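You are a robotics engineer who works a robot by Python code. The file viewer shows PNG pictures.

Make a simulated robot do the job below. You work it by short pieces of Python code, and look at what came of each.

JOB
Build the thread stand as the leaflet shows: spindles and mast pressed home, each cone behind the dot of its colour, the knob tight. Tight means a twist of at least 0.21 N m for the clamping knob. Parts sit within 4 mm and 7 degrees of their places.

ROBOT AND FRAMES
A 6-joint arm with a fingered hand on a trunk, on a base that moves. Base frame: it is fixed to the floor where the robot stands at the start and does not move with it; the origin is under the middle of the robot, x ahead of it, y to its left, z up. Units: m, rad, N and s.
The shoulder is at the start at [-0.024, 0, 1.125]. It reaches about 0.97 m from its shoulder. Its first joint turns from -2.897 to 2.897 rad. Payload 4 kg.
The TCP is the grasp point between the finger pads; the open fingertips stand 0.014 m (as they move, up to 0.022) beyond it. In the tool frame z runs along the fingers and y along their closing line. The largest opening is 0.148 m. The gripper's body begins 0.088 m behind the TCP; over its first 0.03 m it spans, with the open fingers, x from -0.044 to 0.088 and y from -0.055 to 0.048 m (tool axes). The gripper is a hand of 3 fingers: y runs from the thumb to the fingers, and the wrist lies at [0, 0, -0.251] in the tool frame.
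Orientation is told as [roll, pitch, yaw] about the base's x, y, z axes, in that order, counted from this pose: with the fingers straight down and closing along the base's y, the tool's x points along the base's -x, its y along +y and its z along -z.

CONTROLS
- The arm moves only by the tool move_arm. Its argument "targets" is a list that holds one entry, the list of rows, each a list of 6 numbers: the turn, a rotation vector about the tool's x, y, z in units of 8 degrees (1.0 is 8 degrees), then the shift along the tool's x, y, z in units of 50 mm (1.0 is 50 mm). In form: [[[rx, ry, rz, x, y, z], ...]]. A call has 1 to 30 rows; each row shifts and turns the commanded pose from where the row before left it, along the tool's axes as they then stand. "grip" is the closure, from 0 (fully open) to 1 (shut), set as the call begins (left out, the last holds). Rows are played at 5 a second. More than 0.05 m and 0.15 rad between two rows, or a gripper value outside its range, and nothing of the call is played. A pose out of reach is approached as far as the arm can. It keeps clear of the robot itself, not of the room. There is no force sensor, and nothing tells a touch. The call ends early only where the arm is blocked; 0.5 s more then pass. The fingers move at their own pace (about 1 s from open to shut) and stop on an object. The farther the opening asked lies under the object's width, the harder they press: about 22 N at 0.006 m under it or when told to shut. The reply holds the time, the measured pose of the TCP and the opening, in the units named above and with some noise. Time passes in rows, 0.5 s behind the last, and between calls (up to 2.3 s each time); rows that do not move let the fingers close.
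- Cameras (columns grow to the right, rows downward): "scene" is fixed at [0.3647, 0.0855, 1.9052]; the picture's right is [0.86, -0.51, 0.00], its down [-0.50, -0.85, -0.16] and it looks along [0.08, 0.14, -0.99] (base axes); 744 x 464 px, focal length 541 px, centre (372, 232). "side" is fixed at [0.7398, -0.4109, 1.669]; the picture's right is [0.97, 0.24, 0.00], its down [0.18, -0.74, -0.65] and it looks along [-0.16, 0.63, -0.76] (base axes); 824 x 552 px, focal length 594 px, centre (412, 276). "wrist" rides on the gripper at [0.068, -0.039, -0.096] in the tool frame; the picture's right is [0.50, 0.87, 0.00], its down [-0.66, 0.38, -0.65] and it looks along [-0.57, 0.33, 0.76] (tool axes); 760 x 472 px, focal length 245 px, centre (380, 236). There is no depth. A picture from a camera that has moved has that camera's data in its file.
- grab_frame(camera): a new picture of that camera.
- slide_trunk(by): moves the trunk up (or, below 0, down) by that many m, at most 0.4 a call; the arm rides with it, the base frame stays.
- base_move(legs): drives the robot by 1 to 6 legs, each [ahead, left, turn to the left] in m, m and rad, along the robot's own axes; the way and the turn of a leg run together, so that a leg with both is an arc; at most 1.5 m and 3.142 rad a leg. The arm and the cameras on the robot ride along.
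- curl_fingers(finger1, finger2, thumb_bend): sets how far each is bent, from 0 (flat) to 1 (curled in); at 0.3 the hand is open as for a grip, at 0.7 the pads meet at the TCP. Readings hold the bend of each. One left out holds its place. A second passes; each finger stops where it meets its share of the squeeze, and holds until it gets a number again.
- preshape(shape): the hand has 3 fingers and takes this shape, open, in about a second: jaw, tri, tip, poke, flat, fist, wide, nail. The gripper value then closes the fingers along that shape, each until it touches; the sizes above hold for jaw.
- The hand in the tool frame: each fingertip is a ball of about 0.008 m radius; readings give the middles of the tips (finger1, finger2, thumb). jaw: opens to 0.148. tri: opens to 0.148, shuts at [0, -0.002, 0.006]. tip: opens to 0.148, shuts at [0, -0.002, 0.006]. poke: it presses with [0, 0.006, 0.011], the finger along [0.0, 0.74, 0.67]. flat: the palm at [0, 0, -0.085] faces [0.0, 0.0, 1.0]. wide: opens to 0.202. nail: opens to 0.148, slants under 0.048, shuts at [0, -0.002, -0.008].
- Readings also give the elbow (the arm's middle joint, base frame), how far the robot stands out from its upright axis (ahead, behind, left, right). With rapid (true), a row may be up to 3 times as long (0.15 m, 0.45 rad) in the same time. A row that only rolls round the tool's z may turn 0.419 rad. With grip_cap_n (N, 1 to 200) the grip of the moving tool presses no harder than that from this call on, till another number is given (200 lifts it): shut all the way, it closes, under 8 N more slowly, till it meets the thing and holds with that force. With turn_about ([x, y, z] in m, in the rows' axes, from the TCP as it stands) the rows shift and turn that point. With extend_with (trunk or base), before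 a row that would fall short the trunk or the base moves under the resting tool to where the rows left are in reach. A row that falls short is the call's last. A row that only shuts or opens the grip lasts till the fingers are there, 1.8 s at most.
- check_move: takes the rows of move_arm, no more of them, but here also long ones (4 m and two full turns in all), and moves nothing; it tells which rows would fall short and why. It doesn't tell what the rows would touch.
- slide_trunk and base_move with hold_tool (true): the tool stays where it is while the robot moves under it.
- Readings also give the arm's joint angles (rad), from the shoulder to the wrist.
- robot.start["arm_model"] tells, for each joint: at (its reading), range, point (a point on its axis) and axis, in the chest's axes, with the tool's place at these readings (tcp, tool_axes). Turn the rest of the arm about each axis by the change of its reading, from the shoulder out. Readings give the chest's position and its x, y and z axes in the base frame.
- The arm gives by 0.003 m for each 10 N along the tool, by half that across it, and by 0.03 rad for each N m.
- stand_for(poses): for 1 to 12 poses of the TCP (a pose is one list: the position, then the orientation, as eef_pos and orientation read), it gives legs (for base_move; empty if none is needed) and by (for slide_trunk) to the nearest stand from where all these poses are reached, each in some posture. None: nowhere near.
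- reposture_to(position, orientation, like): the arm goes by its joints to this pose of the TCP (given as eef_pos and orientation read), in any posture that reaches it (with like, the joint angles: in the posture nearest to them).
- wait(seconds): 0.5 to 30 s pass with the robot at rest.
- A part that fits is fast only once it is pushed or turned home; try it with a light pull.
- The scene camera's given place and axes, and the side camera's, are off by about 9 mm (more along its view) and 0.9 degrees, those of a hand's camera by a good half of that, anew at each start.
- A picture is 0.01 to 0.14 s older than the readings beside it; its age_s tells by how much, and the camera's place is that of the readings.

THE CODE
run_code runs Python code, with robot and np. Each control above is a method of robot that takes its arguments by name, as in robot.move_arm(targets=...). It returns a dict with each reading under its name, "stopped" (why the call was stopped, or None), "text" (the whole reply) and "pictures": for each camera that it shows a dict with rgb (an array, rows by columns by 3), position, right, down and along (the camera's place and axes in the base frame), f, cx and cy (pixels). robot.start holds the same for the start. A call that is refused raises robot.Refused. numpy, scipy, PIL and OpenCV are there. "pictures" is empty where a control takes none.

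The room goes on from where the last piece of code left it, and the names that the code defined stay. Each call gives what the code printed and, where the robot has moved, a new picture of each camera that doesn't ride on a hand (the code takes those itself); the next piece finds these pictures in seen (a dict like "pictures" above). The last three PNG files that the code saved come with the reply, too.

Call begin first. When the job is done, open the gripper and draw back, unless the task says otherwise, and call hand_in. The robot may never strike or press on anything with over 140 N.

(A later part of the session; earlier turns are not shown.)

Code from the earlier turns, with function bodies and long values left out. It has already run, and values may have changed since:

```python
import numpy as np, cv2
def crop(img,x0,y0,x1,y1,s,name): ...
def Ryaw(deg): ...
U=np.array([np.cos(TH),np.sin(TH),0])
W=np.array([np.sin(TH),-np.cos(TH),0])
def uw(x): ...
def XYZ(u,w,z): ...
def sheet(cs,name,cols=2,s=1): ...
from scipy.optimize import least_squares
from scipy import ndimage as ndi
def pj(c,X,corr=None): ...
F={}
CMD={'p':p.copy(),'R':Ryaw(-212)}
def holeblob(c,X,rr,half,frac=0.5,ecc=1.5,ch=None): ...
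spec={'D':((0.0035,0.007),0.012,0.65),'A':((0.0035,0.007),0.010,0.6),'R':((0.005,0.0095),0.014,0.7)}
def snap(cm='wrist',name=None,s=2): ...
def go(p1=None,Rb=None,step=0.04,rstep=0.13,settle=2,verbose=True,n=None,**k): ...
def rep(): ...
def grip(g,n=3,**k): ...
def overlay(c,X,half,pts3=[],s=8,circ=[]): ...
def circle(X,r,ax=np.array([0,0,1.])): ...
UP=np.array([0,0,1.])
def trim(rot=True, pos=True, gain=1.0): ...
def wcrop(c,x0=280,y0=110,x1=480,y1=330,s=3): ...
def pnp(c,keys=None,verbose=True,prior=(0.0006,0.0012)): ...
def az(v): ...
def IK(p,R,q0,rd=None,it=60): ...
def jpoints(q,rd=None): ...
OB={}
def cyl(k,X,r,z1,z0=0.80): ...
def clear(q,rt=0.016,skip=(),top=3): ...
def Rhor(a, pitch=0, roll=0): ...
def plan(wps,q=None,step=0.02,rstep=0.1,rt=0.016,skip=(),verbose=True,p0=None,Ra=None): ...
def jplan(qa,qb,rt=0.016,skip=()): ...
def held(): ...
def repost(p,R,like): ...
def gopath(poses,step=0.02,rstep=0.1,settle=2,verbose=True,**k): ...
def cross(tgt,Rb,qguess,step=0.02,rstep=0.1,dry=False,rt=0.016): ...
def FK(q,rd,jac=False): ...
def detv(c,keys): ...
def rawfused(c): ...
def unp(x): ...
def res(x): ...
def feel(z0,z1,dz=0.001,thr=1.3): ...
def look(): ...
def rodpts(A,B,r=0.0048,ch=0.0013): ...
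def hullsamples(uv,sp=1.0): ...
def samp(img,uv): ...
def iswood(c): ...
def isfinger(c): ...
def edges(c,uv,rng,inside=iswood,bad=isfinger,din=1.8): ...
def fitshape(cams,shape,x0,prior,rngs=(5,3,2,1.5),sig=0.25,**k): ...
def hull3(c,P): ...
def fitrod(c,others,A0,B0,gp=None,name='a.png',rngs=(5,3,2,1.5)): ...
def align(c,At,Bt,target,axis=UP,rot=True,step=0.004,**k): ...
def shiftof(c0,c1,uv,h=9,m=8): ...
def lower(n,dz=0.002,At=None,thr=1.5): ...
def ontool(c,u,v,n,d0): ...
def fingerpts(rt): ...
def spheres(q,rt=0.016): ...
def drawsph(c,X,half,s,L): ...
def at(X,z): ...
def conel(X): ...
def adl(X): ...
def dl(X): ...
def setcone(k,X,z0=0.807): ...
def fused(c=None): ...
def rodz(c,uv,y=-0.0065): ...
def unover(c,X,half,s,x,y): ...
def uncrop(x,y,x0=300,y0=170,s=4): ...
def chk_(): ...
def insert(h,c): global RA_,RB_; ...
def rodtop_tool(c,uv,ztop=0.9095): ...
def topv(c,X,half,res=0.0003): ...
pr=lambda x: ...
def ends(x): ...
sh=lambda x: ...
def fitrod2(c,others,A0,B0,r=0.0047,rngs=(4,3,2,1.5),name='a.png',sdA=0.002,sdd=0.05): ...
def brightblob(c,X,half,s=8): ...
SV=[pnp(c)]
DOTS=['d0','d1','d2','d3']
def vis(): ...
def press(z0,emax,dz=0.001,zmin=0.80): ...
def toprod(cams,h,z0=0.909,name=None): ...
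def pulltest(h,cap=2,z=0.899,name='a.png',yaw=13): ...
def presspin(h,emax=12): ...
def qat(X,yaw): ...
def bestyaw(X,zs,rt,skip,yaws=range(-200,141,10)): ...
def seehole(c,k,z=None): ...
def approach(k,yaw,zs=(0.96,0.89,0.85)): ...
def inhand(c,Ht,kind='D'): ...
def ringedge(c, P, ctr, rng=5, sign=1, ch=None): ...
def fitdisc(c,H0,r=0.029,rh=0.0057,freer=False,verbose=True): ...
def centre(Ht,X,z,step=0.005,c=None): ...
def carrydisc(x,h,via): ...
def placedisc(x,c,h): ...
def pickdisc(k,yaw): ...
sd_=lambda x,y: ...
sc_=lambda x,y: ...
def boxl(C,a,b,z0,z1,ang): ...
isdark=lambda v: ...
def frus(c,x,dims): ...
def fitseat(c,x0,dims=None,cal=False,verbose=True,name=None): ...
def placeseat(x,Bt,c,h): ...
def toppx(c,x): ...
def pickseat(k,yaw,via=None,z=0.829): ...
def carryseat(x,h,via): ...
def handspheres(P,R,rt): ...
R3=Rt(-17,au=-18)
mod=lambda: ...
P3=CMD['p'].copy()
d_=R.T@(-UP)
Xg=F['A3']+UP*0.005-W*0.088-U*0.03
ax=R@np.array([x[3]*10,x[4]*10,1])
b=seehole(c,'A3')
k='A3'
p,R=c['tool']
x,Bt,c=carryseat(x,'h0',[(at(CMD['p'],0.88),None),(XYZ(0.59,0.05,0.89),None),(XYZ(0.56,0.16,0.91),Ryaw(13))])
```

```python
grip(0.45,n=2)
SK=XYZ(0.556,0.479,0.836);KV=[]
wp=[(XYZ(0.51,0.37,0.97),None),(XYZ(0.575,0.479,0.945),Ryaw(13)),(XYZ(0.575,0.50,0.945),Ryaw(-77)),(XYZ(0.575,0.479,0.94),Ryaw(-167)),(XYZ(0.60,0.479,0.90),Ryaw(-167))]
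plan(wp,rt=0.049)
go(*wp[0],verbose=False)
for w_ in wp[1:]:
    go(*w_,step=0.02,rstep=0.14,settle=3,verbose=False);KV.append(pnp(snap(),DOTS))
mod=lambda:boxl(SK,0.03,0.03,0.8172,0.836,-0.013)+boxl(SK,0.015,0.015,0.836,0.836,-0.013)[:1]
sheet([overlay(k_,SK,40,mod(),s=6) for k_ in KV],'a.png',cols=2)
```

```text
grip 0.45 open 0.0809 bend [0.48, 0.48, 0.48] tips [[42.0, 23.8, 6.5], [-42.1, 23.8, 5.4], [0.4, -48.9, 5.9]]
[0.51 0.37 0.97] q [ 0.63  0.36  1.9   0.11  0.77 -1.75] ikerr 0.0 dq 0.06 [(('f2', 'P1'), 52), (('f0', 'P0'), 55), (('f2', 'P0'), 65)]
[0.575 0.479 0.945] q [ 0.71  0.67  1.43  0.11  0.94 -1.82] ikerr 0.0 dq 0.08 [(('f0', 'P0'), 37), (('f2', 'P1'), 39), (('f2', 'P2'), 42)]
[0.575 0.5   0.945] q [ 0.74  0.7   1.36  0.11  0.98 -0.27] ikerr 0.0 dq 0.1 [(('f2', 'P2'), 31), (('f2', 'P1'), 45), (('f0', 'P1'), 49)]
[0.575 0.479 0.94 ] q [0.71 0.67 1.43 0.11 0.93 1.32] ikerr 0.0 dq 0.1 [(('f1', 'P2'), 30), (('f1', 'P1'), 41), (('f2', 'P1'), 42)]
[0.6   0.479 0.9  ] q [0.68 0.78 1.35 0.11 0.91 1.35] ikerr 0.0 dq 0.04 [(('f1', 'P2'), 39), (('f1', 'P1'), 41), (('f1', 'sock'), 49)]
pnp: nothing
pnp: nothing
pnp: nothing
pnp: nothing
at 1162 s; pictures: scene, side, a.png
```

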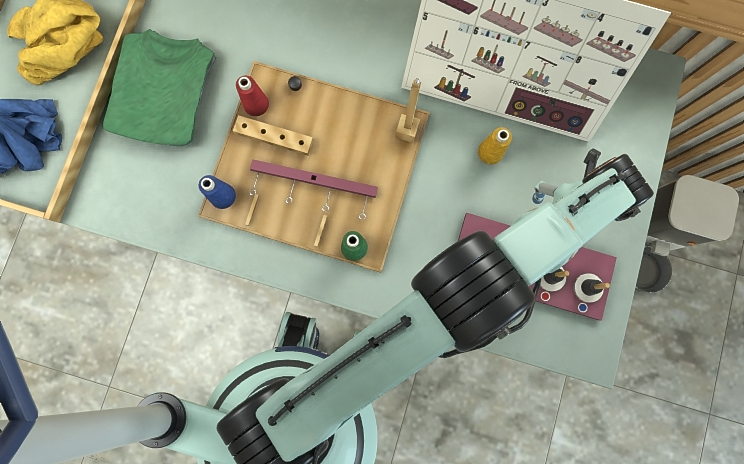

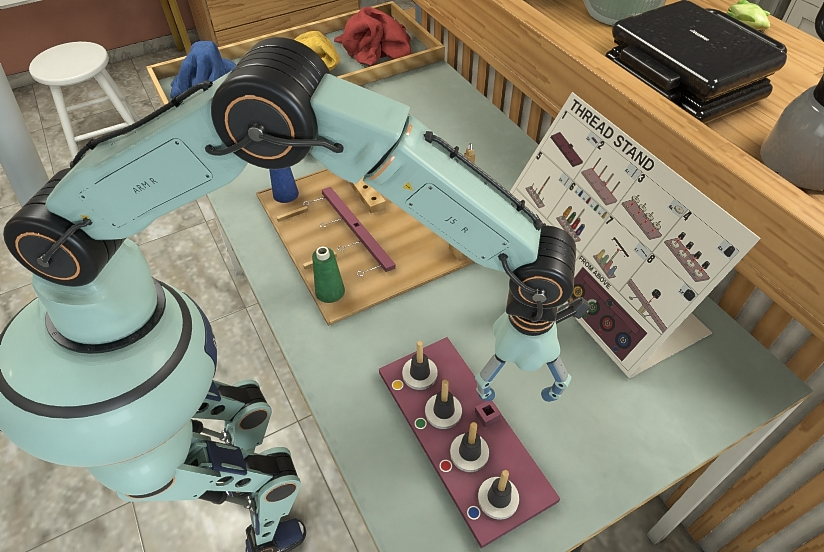

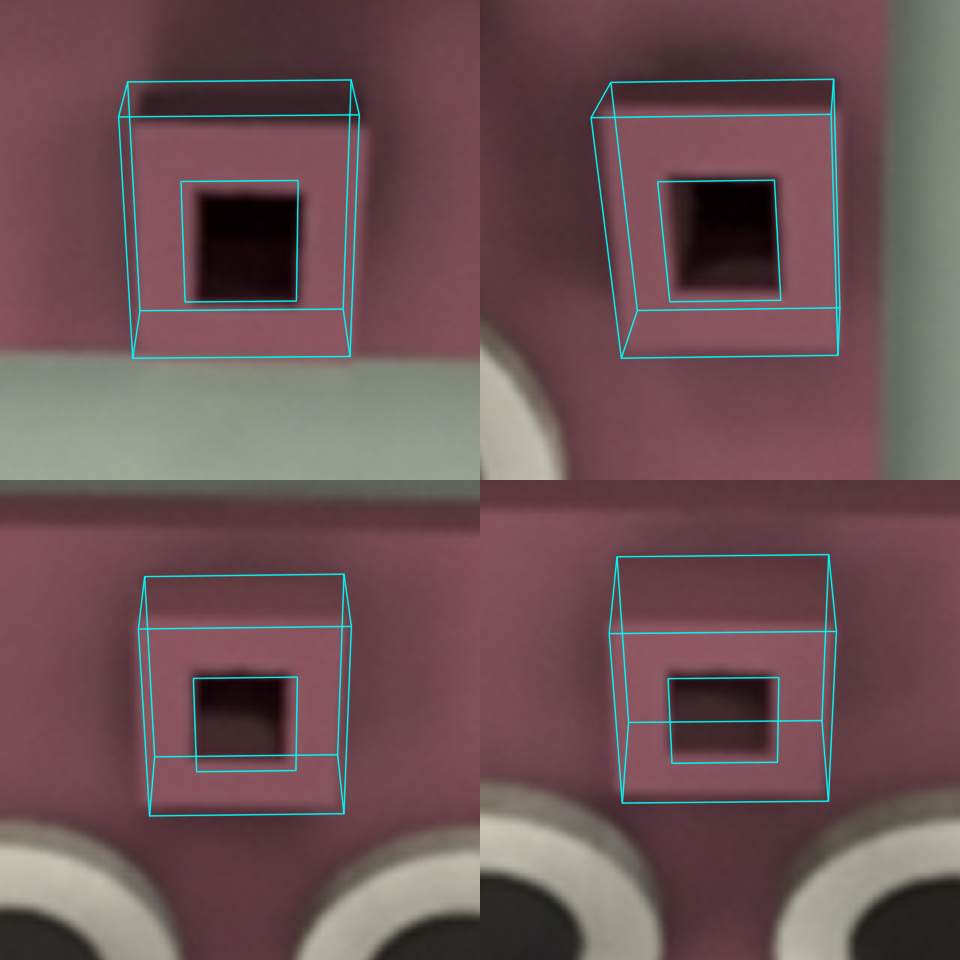

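```python
def sq(C,a,ang,b=None,n=6,m=0.2):
    b=a if b is None else b
    e1=U*np.cos(ang)+W*np.sin(ang);e2=-U*np.sin(ang)+W*np.cos(ang)
    P=np.array([C+s*a/2*e1+t*b/2*e2 for s,t in((1,1),(1,-1),(-1,-1),(-1,1),(1,1))]);return P
def segedges(c,A,B,ctr,rng=3,n=7,m=0.2,f=None,sign=0,thr=1.0):
    # sub-pixel edge points along the 3D segment A-B; sign=+1 brighter toward ctr, -1 darker, 0 any colour step
    a,b,c0=pj(c,A),pj(c,B),pj(c,ctr);t=(b-a)/np.linalg.norm(b-a);nn=np.array([t[1],-t[0]])
    if nn@(a-c0)<0: nn=-nn
    s=np.arange(-rng-1.5,rng+1.51,0.25);out=[];H,Wd=c['rgb'].shape[:2]
    for l in np.linspace(m,1-m,n):
        q=pj(c,A+(B-A)*l)
        if not(8<q[0]<Wd-8 and 8<q[1]<H-8): continue
        pr=np.mean([samp(c['rgb'],q+o*t+s[:,None]*nn) for o in(-0.7,0,0.7)],0);g=np.gradient(ndi.gaussian_filter1d(pr,1.5,axis=0),axis=0)*4
        d=np.linalg.norm(g,axis=1) if sign==0 else -sign*g.sum(1)/1.732
        j=6+np.argmax(d[6:-6])
        if d[j]<thr*4 or d[j]<d[j-1] or d[j]<d[j+1]: continue
        if f is not None and not f(pr[j-6],pr[j+6]): continue
        o=0.5*(d[j-1]-d[j+1])/(d[j-1]-2*d[j]+d[j+1]);out.append((l,nn,q+(s[j]+0.25*o)*nn))
    return out
def fitsegs(cams,segs,x0,prior,rngs=(3,2,1.5),sig=0.2,**k):
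    # segs(x,c) -> list of (A,B,ctr,opts)
    x=np.array(x0,float)
    for rng in rngs:
        E=[[segedges(c,A,B,C,rng,**{**k,**o}) for A,B,C,o in segs(x,c)] for c in cams]
        def res(x):
            r=[]
            for c,e in zip(cams,E):
                for (A,B,C,o),ee in zip(segs(x,c),e):
                    if ee: uv=pj(c,A+(B-A)*np.array([l for l,_,_ in ee])[:,None]);r+=[(u_-q)@n/sig for u_,(l,n,q) in zip(uv,ee)]
            r=np.array(r);r=np.sign(r)*np.sqrt(2*2.25*(np.sqrt(1+r**2/2.25)-1))
            return np.r_[r,prior(x)]
        s=least_squares(res,x,x_scale=0.001);x=s.x
    sd=np.sqrt(np.diag(np.linalg.pinv(s.jac.T@s.jac)))
    return x,sd,[sum(map(len,e)) for e in E],float(np.std(s.fun))
def sockseg(x,c):
    C=XYZ(*x[:3]);P=sq(C,x[3],x[4]*10);return [(P[i],P[i+1],C,{}) for i in range(4)]
x0=np.array([0.557,0.478,0.836,0.0135,0.00137])
x,sd,n,r=fitsegs(KV+[SV[0]],sockseg,x0,lambda x:list((x-x0)/0.003),sign=-1);print(x,sd*1000,n,r)
for k_ in KV:
    xx,sd,n,r=fitsegs([k_],sockseg,x,lambda y:list((y-x)/[0.003,0.003,1e-5,0.003,0.003]),sign=-1);print(np.round(xx,4),n,round(r,2))
F['S']=XYZ(*x[:3]);SOCK=x.copy()
```

```text
[0.5569 0.4782 0.8357 0.0139 0.0013] [0.0272 0.0251 0.0572 0.0354 0.6129] [28, 28, 28, 28, 28] 1.163449171167144
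[0.557  0.4779 0.8357 0.0137 0.0023] [28] 0.43
[0.5566 0.4783 0.8357 0.0139 0.0005] [28] 0.54
[0.557  0.4781 0.8357 0.0138 0.0016] [28] 0.75
[0.557  0.4784 0.8357 0.0142 0.0001] [28] 0.54
at 1162 s; pictures: none, as the robot has not moved
```

```python
cyl('sock',F['S'],0.02,0.836)
qb,e=IK(XYZ(0.58,0.55,1.10),Rhor(2),[0.8,0.6,0,2.1,0,-1.3,1.6])
for nm,wp in {'u':[(XYZ(0.62,0.45,1.10),Rhor(25)),(XYZ(0.68,0.30,1.12),Rhor(41)),(XYZ(0.67,0.152,1.12),None),(XYZ(0.66,0.152,1.01),None),(XYZ(0.71,0.152,1.01),None),(XYZ(0.71,0.152,1.12),None),(XYZ(0.66,0.30,1.13),None),(XYZ(0.551,0.478,1.13),Rhor(42)),(XYZ(0.551,0.478,1.0),None)],
  '-w':[(XYZ(0.62,0.45,1.10),Rhor(45)),(XYZ(0.68,0.30,1.12),Rhor(90)),(XYZ(0.7165,0.22,1.03),Rhor(131)),(XYZ(0.7165,0.158,1.01),None)]}.items():
    print(nm);plan(wp,q=qb,p0=XYZ(0.58,0.55,1.10),Ra=Rhor(2),rt=0.035,skip=('mast',))
```

```text
u
[0.62 0.45 1.1 ] q [ 0.81  0.48  2.26 -0.51 -1.35  1.8 ] ikerr 0.0 dq 0.07 [(('f1', 'P2'), 133), (('f1', 'P1'), 140), (('palm', 'P1'), 142)]
[0.68 0.3  1.12] q [ 0.56  0.39  2.31 -0.54 -1.32  1.8 ] ikerr 0.0 dq 0.03 [(('f1', 'P1'), 144), (('palm', 'P0'), 147), (('palm', 'P1'), 147)]
[0.67  0.152 1.12 ] q [ 0.14  0.3   2.51 -0.12 -1.37  1.61] ikerr 0.0 dq 0.06 [(('wrist', 'cG9'), 147), (('wrist', 'cG4'), 157), (('hand', 'cG9'), 160)]
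[0.66  0.152 1.01 ] q [ 0.14  0.67  2.47 -0.11 -1.7   1.57] ikerr 0.0 dq 0.06 [(('wrist', 'cG9'), 41), (('wrist', 'cG4'), 49), (('hand', 'cG9'), 51)]
[0.71  0.152 1.01 ] q [ 0.12  0.68  2.32 -0.09 -1.57  1.59] ikerr 0.0 dq 0.05 [(('wrist', 'cG9'), 37), (('wrist', 'cG4'), 46), (('hand', 'cG9'), 51)]
[0.71  0.152 1.12 ] q [ 0.13  0.34  2.38 -0.1  -1.29  1.62] ikerr 0.0 dq 0.06 [(('wrist', 'cG9'), 55), (('wrist', 'cG4'), 65), (('fore', 'cG9'), 69)]
[0.66 0.3  1.13] q [ 0.59  0.34  2.37 -0.58 -1.34  1.81] ikerr 0.0 dq 0.06 [(('wrist', 'cG9'), 149), (('wrist', 'cG4'), 159), (('fore', 'cG9'), 163)]
[0.551 0.478 1.13 ] q [ 1.13  0.49  2.14 -1.11 -1.48  2.03] ikerr 0.0 dq 0.06 [(('f1', 'P2'), 159), (('f1', 'P1'), 162), (('f1', 'P0'), 171)]
[0.551 0.478 1.   ] q [ 1.09  0.83  2.07 -1.07 -1.59  1.78] ikerr 0.0 dq 0.05 [(('f1', 'P2'), 30), (('f1', 'P1'), 61), (('palm', 'P1'), 63)]
-w
[0.62 0.45 1.1 ] q [ 0.96  0.58  2.06 -1.01 -1.43  1.99] ikerr 0.0 dq 0.13 [(('f1', 'P2'), 133), (('palm', 'P1'), 142), (('f1', 'P3'), 143)]
[0.68 0.3  1.12] q [ 0.78  0.7   1.66 -1.54 -1.66  2.26] ikerr 0.0 dq 0.08 [(('palm', 'P1'), 144), (('f1', 'P1'), 147), (('hand', 'P1'), 149)]
[0.716 0.22  1.03 ] q [ 0.56  1.24  0.75 -1.8  -2.01  2.54] ikerr 0.017 dq 0.17 [(('f1', 'cY9'), 64), (('palm', 'cY9'), 65), (('hand', 'cY9'), 71)]
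[0.716 0.158 1.01 ] q [ 0.47  1.15  0.99 -1.82 -1.94  2.39] ikerr 0.006 dq 0.07 [(('hand', 'cY9'), 57), (('palm', 'cY9'), 58), (('wrist', 'cY9'), 59)]
at 1162 s; pictures: none, as the robot has not moved
```

```python
go(XYZ(0.60,0.48,1.0),Ryaw(-170),step=0.025,verbose=False,grip=0.62);go(XYZ(0.60,0.48,1.08),Ryaw(-175),step=0.025,verbose=False)
cross(XYZ(0.58,0.55,1.10),Rhor(2),[0.8,0.6,0,2.1,0,-1.3,1.6],step=0.03,rstep=0.12,rt=0.036)
gopath([(XYZ(0.62,0.45,1.10),Rhor(25)),(XYZ(0.66,0.30,1.09),Rhor(41))],step=0.025);trim(gain=0.7)
MV=[]
for X in (XYZ(0.66,0.21,1.05),XYZ(0.66,0.10,1.05),XYZ(0.66,0.148,1.02)):
    go(X,Rhor(41),step=0.015,settle=3,verbose=False);MV.append(snap())
cS=snap('scene');cD=snap('side')
sheet(MV[:2],'a.png');sheet([MV[2]],'b.png',cols=1,s=2)
```

```text
[[0.6, 0.48, 1.079], [0.619, 0.53, 1.039], [0.629, 0.57, 1.018], [0.632, 0.594, 1.016], [0.625, 0.599, 1.031], [0.609, 0.584, 1.06], [0.58, 0.55, 1.1]]
[(('f1', 'P3'), 106), (('f1', 'P2'), 118), (('palm', 'P2'), 131), (('palm', 'P1'), 144)]
at [0.6322 0.5811 1.0143] err [ 1.1 -0.4 -1.3] [0.06 0.05 0.29] open 0.0558
[0.745, 0.552, 0.0, 1.587, 0.024, 0.278, 1.567]
at [0.6281 0.5995 1.0247] err [ 0.1 -0.3 -0.7] [ 0.26 -0.09 -0.14] open 0.0558
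[0.768, 0.532, 0.0, 1.815, -0.021, -0.274, 1.62]
at [0.5801 0.5495 1.1001] err [ 0.1 -0.5  0.1] [-0.01 -0.16 -0.21] open 0.0558
[0.81, 0.501, 0.0, 2.215, -0.098, -1.246, 1.696]
at [0.6599 0.2995 1.0896] err [-0.1 -0.5 -0.4] [-0.14 -0.18  0.14] open 0.0558
at 1180 s; pictures: scene, side, a.png, b.png
```

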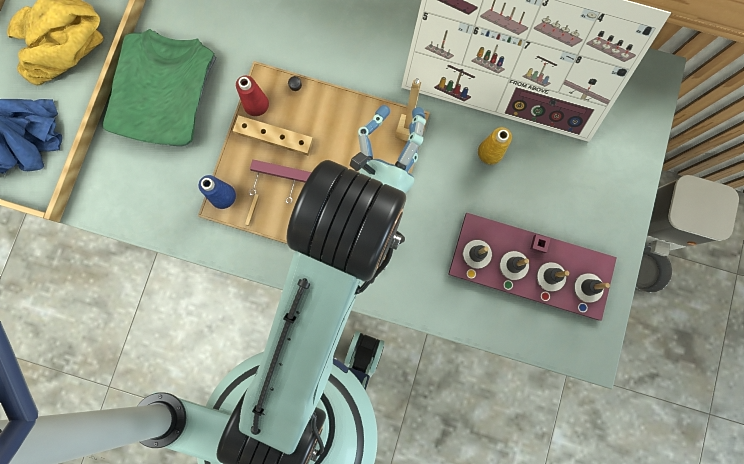

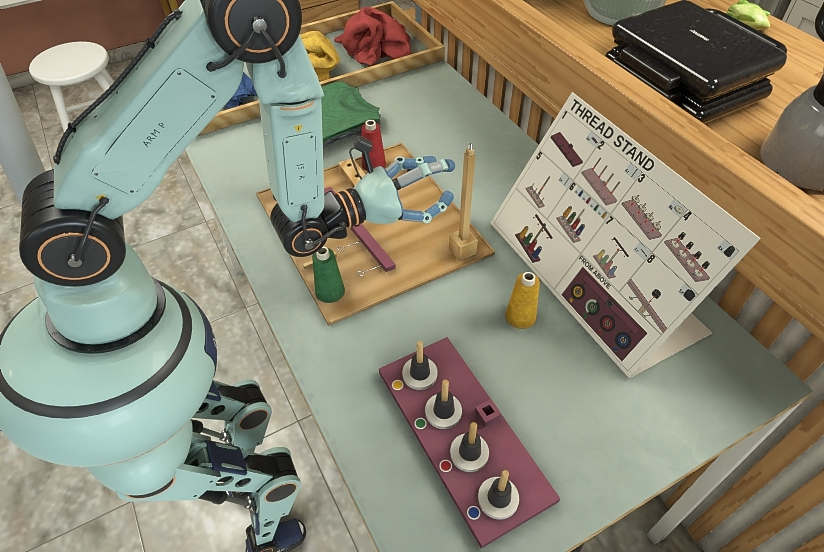

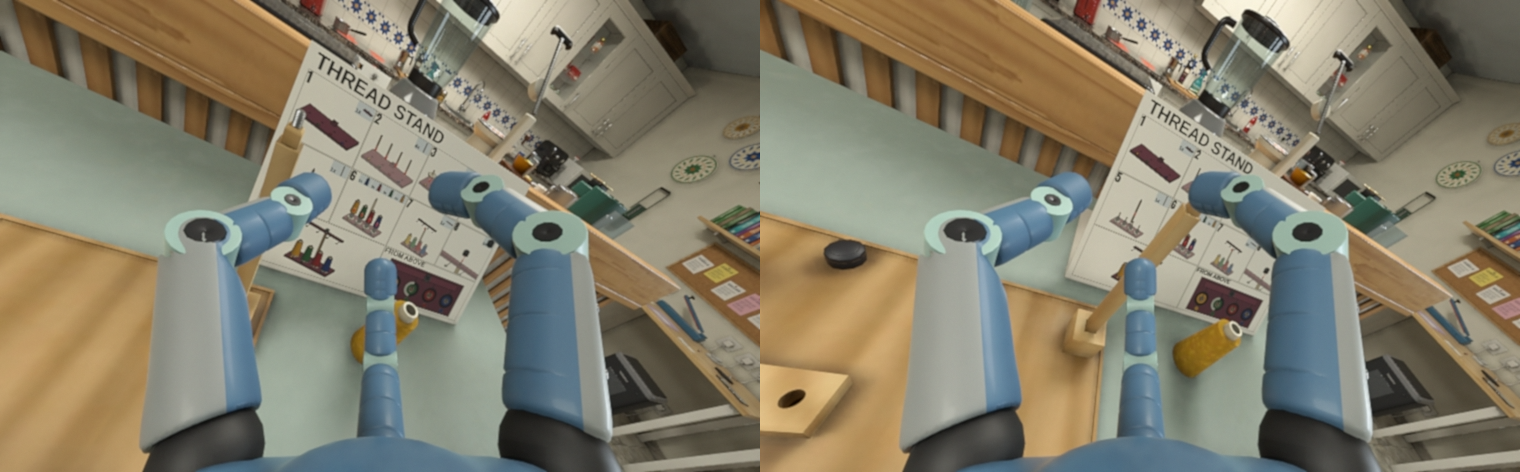

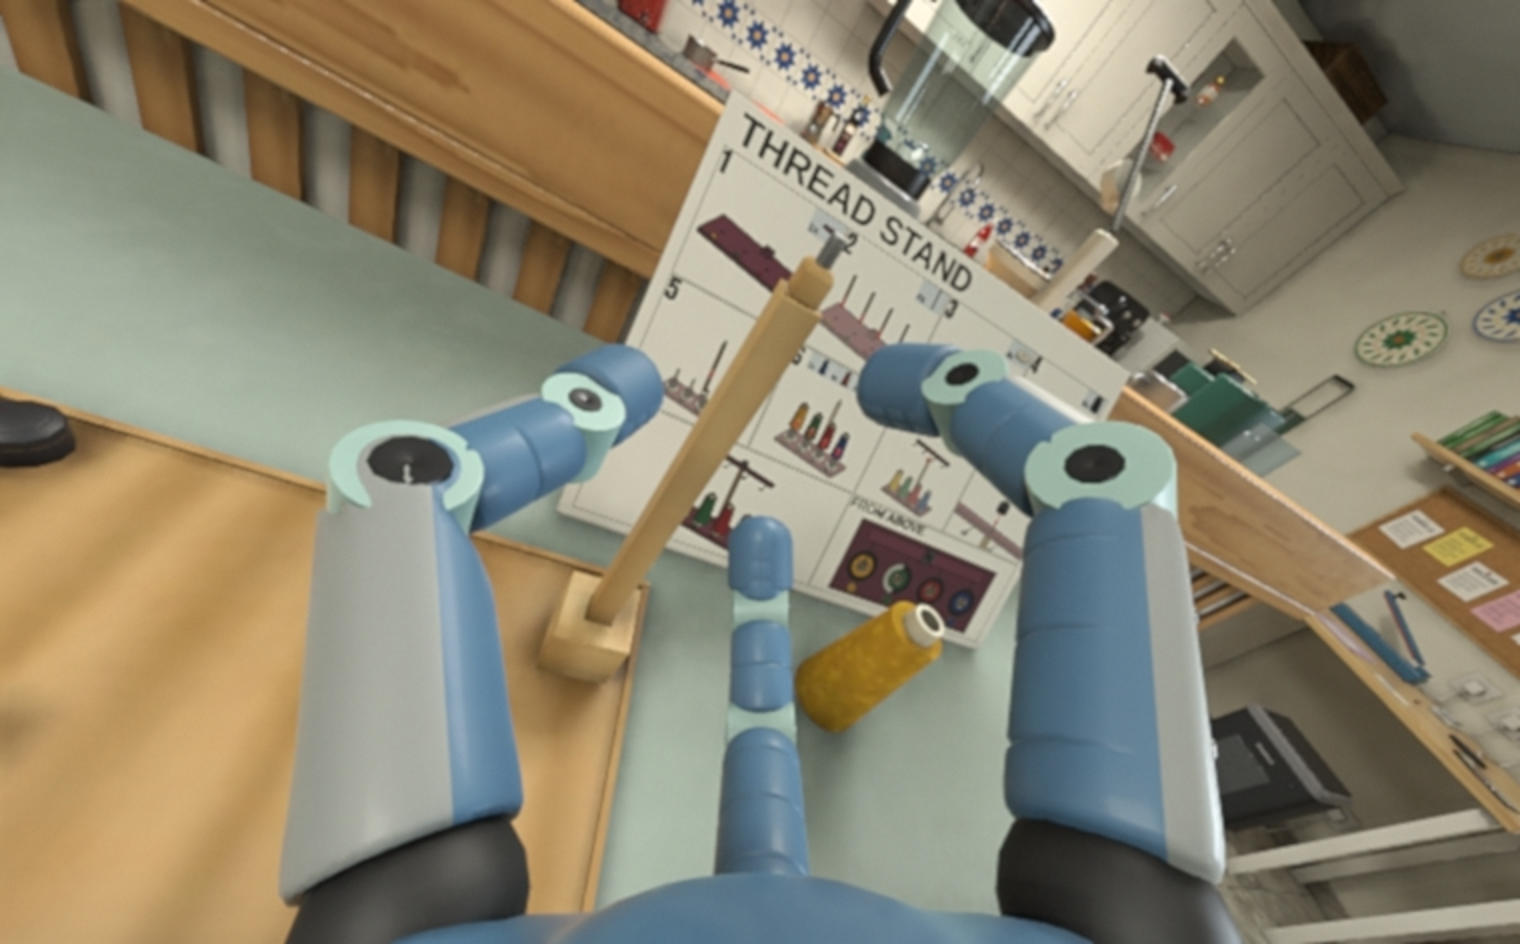

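```python
def mastframe(x):
    A=XYZ(x[0],x[1],0.85);B=XYZ(x[2],x[3],1.04);ez=(B-A)/np.linalg.norm(B-A);a=x[5]*10
    e1=U*np.cos(a)+W*np.sin(a);e1-=ez*(e1@ez);e1/=np.linalg.norm(e1);return A,B,e1,np.cross(ez,e1),ez
def sil(c,A,B,e1,e2,s,opt):
    cs=[s/2*(a*e1+b*e2) for a,b in((1,1),(1,-1),(-1,-1),(-1,1))];M=(A+B)/2
    t=pj(c,B)-pj(c,A);n=np.array([t[1],-t[0]]);d=[(pj(c,M+k)-pj(c,M))@n for k in cs]
    return [(A+cs[i],B+cs[i],M,opt) for i in (np.argmin(d),np.argmax(d))]
wf=lambda a,b:iswood(a) and not isfinger(b) and not iswood(b)
def mastseg(x,c):
    A,B,e1,e2,ez=mastframe(x);return sil(c,A,B,e1,e2,x[4],dict(n=30,m=0.02,f=wf))
x0=np.array([0.7165,0.152,0.7165,0.152,0.0133,0.004])
x,sd,n,r=fitsegs(MV+[cS,cD],mastseg,x0,lambda x:list((x-x0)/0.003),rngs=(4,3,2,1.5));print(x,sd*1000,n,r)
MX=x.copy();C=XYZ(x[2],x[3],0);ang=x[5]*10
mod=lambda:boxl(C,x[4],x[4],0.847,1.043,ang)+boxl(C,0.01,0.01,1.043,1.055,ang)+[circle(at(C,1.066),0.003)]+boxl(XYZ(x[0],x[1],0),0.038,0.038,0.807,0.847,ang)
sheet([overlay(MV[2],at(C,1.05),30,mod(),s=10),overlay(MV[0],at(C,1.05),30,mod(),s=10),overlay(MV[2],at(C,0.84),30,mod(),s=10)],'a.png',cols=3)
```

```text
[0.7173 0.1525 0.7163 0.152  0.0138 0.003 ] [0.157  0.0805 0.0977 0.0463 0.0451 0.6748] [6, 33, 50, 27, 44] 1.4535564492646378
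at 1180 s; pictures: a.png
```

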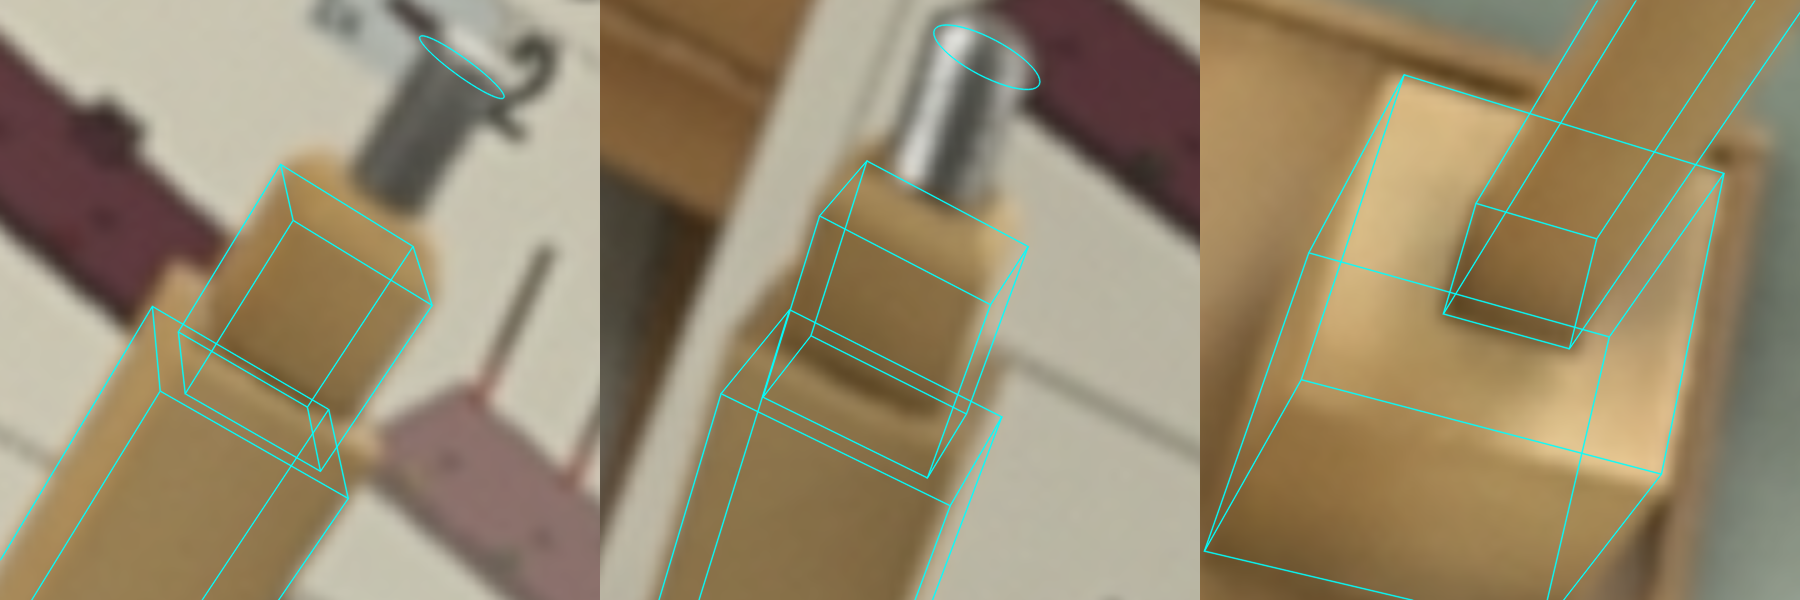

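```python
Rm=Rhor(41.3);Mg=XYZ(0.7164,0.152,1.02)
Gm=Mg-Rm@np.array([0,-0.005,0.0055])
trim(gain=0.7);go(Gm-Rm[:,2]*0.025,Rm,step=0.008);trim(gain=0.5);go(Gm,Rm,step=0.005)
grip(0.78,n=4);ca=snap();p,R=ca['tool'];print(np.round(R.T@(Mg-p)*1000,1))
grip(1.0,n=10,grip_cap_n=4);cb=snap();rep()
x,sd,n,r=fitsegs([cb,snap('side'),snap('scene')],mastseg,MX,lambda x:list((x-MX)/[0.003,0.003,0.003,0.003,0.0001,0.002]),rngs=(4,3,2,1.5));print(x,n,r)
sheet([wcrop(k_,250,90,490,370,3) for k_ in (ca,cb)],'a.png')
```

```text
at [0.685  0.1553 1.0196] err [-0.7 -0.8 -0.4] [ 0.    0.3  -0.25] open 0.0558
at [0.7103 0.1556 1.0204] err [-0.4 -1.3  0.4] [-0.19 -0.1   0.2 ] open 0.0558
grip 0.78 open 0.0319 bend [0.61, 0.61, 0.61] tips [[21.8, 11.1, 6.4], [-21.3, 11.5, 6.0], [0.2, -23.8, 5.7]]
[-0.3 -5.   5.9]
grip 1.0 open 0.0162 bend [0.68, 0.68, 0.64] tips [[9.2, 7.2, 6.3], [-11.3, 6.9, 4.8], [-0.1, -18.7, 5.9]]
at [0.7104 0.1566 1.0201] err [-0.3 -0.3  0.1] [-0.15 -0.12  0.2 ] open 0.0162
[0.7174 0.1519 0.7163 0.1506 0.0137 0.0025] [32, 15, 17] 1.346411021459107
at 1187 s; pictures: scene, side, a.png
```

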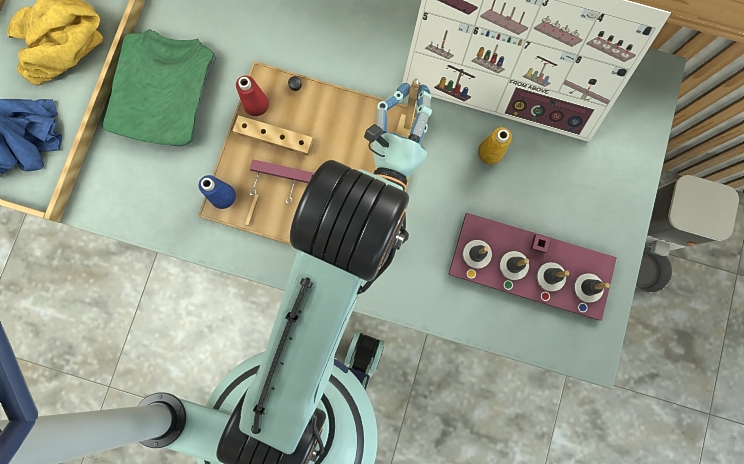

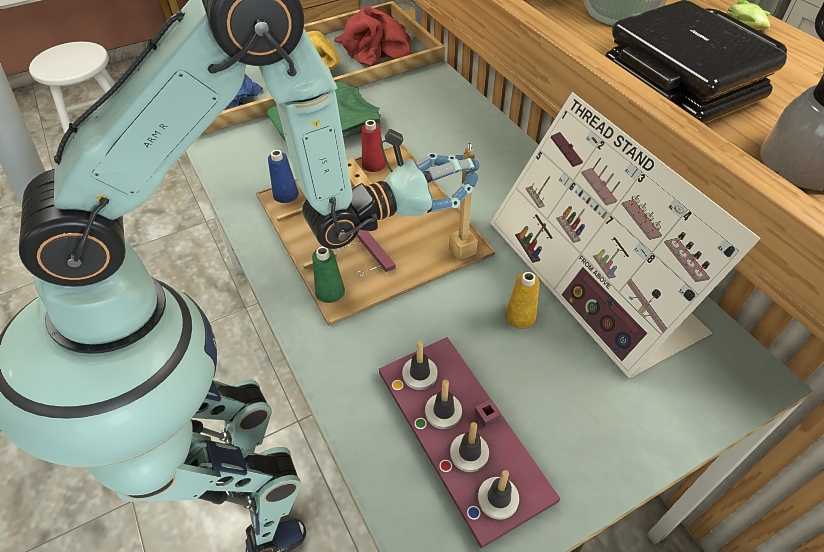

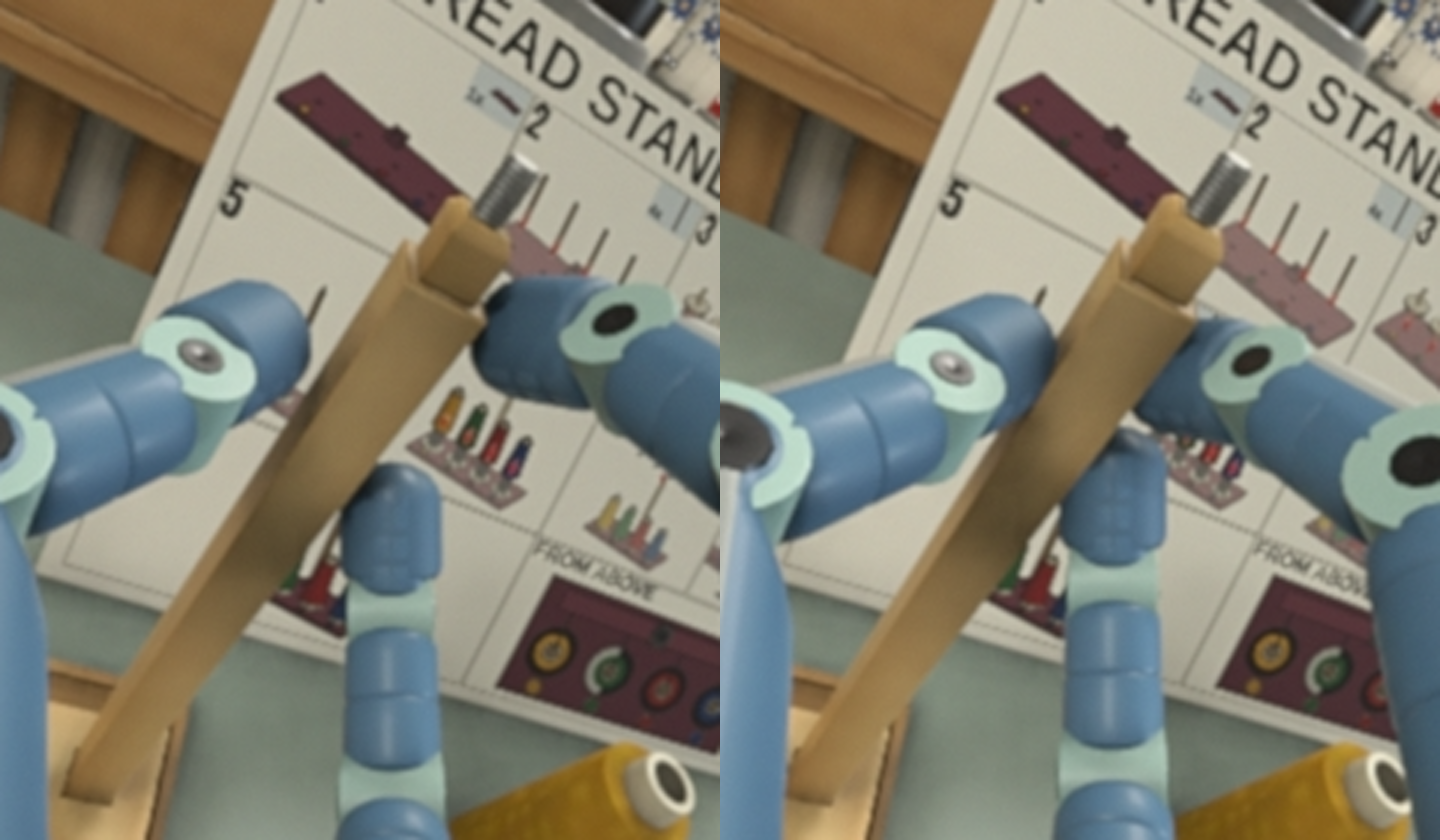

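```python
grip(1.0,n=4,grip_cap_n=10);cs=[snap()]
for dz in (0.008,0.02,0.035):
    go(CMD['p']+UP*dz,step=0.004);cs.append(snap());print(held())
cS=snap('scene');cD=snap('side')
sheet([wcrop(k_,250,110,450,400,2.2) for k_ in cs],'a.png',cols=4)
sheet([overlay(cD,at(F['M'],0.89),45,[],s=8),overlay(cs[-1],at(F['M'],0.88),30,[],s=12)],'b.png')
```

```text
grip 1.0 open 0.0156 bend [0.7, 0.69, 0.64] tips [[8.4, 5.1, 4.9], [-9.1, 5.8, 5.1], [-0.1, -18.7, 5.9]]
at [0.7102 0.1566 1.0271] err [-0.6 -0.2 -0.9] [-0.15 -0.26  0.24] open 0.0154
(0.0154, [[8.4, 5.1, 4.9], [-10.5, 5.9, 4.2], [-0.1, -18.7, 5.9]])
at [0.7105 0.1568 1.048 ] err [-0.3 -0.  -0. ] [ 0.21 -0.25  0.16] open 0.0149
(0.0149, [[8.4, 5.1, 4.9], [-10.3, 5.0, 4.7], [-0.1, -19.9, 5.2]])
at [0.7109 0.1564 1.0829] err [ 0.1 -0.5 -0.1] [ 0.21 -0.29  0.26] open 0.0149
(0.0149, [[8.4, 5.1, 4.9], [-10.3, 5.0, 4.7], [-0.1, -19.9, 5.2]])
at 1193 s; pictures: scene, side, a.png, b.png
```

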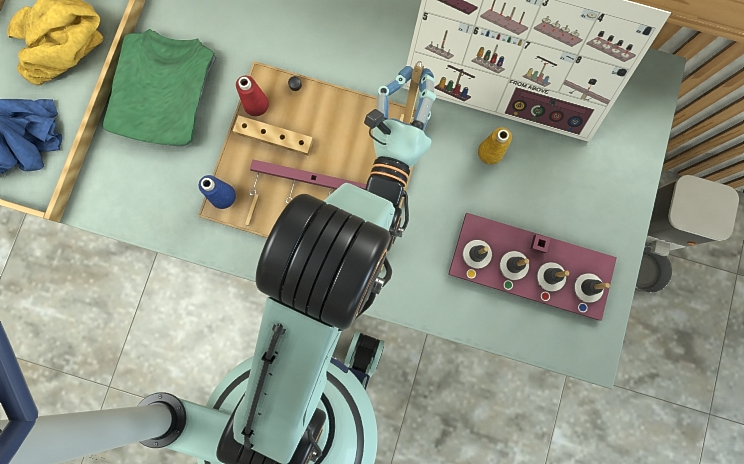

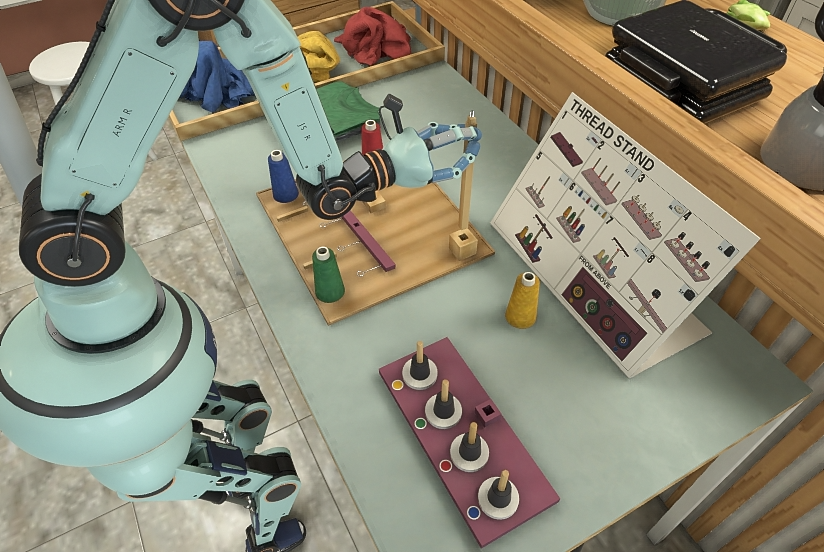

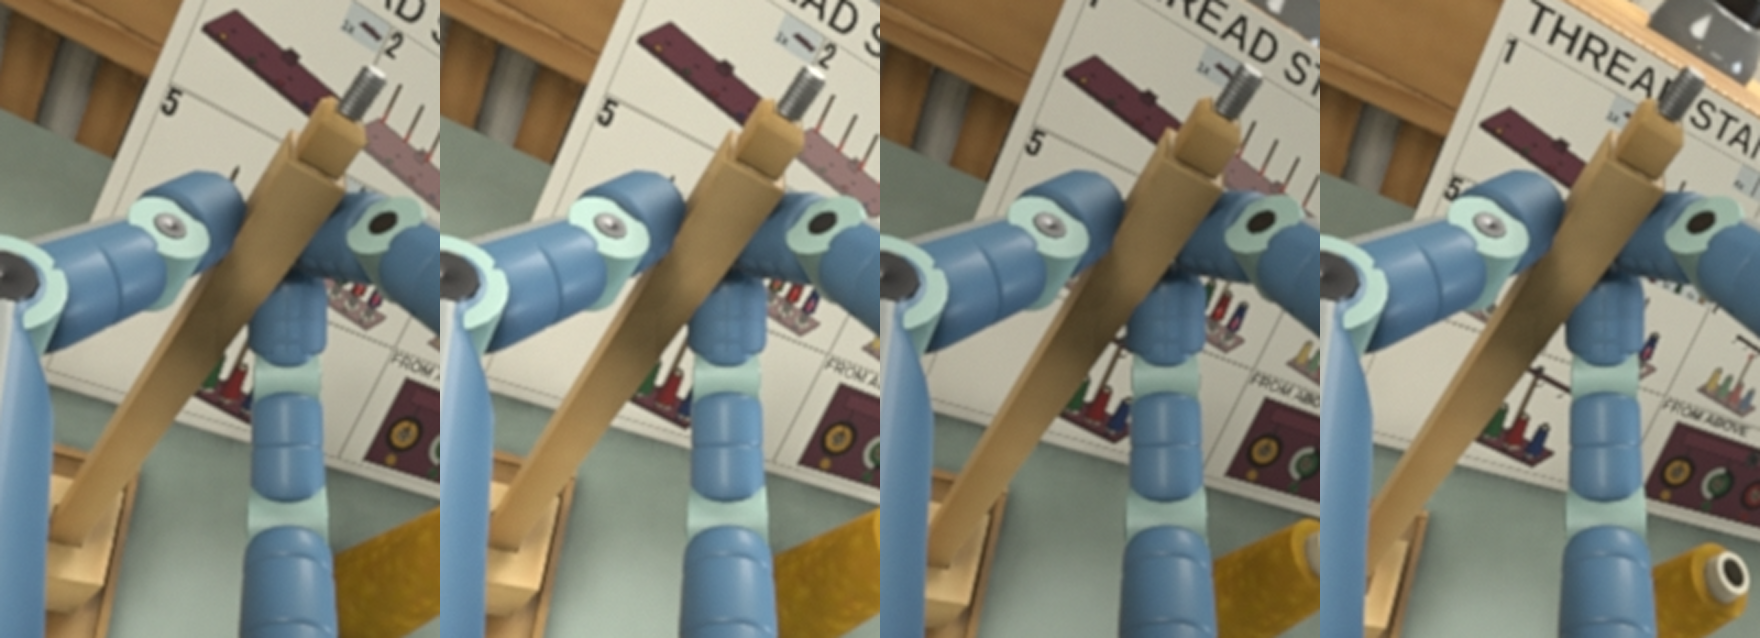

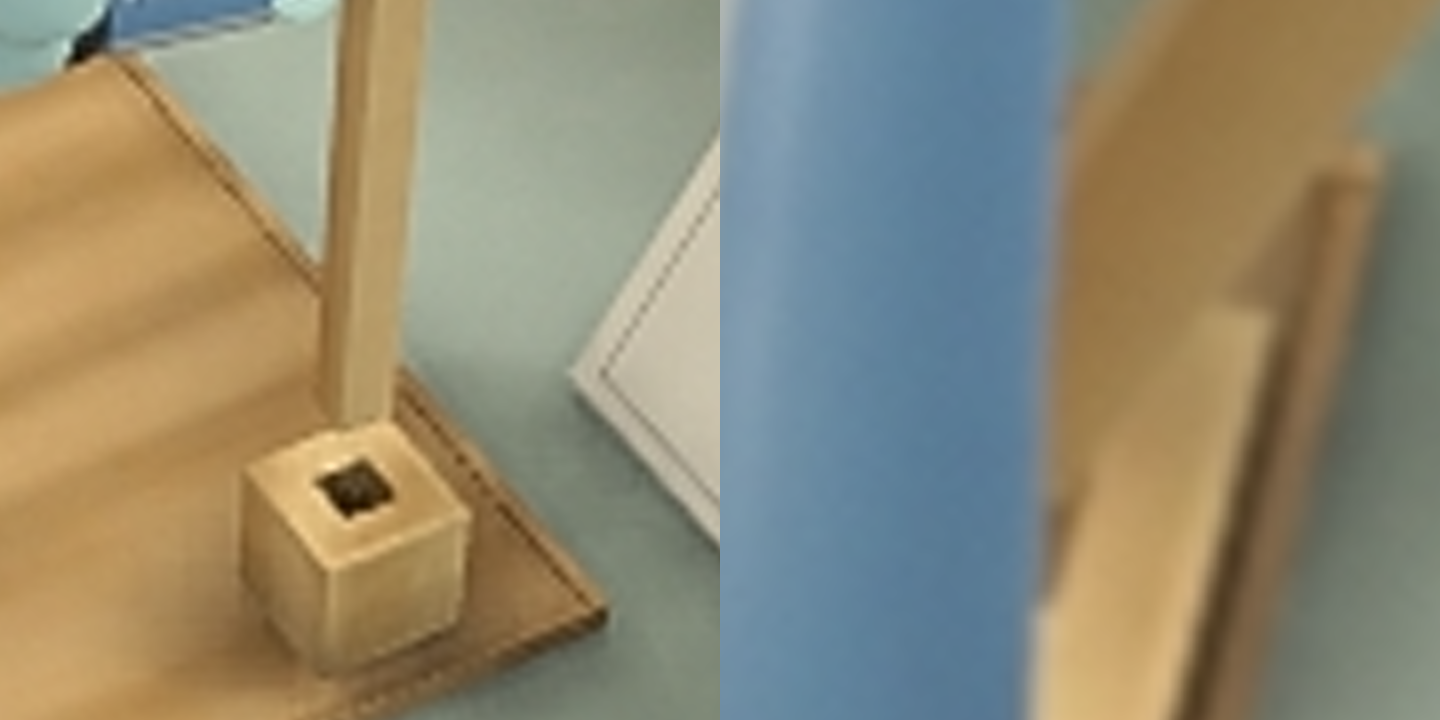

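```python
OB.pop('mast',None)
Mt=np.array([0,-0.0065,0.0058]);Rs=Rhor(42.2)
wp=[(XYZ(0.66,0.17,1.085),None),(XYZ(0.62,0.26,1.085),None),(XYZ(0.58,0.42,1.082),Rs),(at(F['S'],1.078)-Rs@Mt,Rs)]
plan(wp,rt=0.016)
gopath(wp,step=0.015);print(held())
c,e=vis();print(e);cS=snap('scene');cD=snap('side')
mod=lambda:[sq(F['S'],0.0139,0.0137)]
sheet([overlay(c,at(F['S'],0.87),40,mod(),s=8),overlay(cS,at(F['S'],0.87),32,mod(),s=10),overlay(cD,at(F['S'],0.87),32,mod(),s=10)],'a.png',cols=3)
sheet([c],'b.png',cols=1,s=2)
```

```text
[0.66  0.17  1.085] q [ 0.21  0.41  2.52 -0.19 -1.5   1.61] ikerr 0.0 dq 0.05 [(('wrist', 'cG9'), 111), (('wrist', 'cG4'), 121), (('fore', 'cG9'), 125)]
[0.62  0.26  1.085] q [ 0.55  0.43  2.53 -0.52 -1.54  1.67] ikerr 0.0 dq 0.07 [(('wrist', 'cG9'), 123), (('wrist', 'cG4'), 130), (('hand', 'cG9'), 133)]
[0.58  0.42  1.082] q [ 0.98  0.56  2.25 -0.96 -1.51  1.85] ikerr 0.0 dq 0.06 [(('f1', 'P1'), 119), (('f1', 'P0'), 122), (('palm', 'P0'), 125)]
[0.551 0.485 1.078] q [ 1.12  0.63  2.11 -1.1  -1.52  1.93] ikerr 0.0 dq 0.04 [(('f1', 'P2'), 112), (('f1', 'P1'), 118), (('palm', 'P1'), 125)]
at [0.5523 0.4843 1.0788] err [ 1.3 -0.3  0.8] [ 0.26 -0.29  0.04] open 0.0148
(0.0148, [[6.6, 5.4, 5.5], [-10.3, 5.0, 4.7], [-0.1, -19.9, 5.2]])
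pnp: nothing
[ 1.3957 -0.1764  0.6148  0.2489 -0.2843  0.0193]
at 1199 s; pictures: scene, side, a.png, b.png
```

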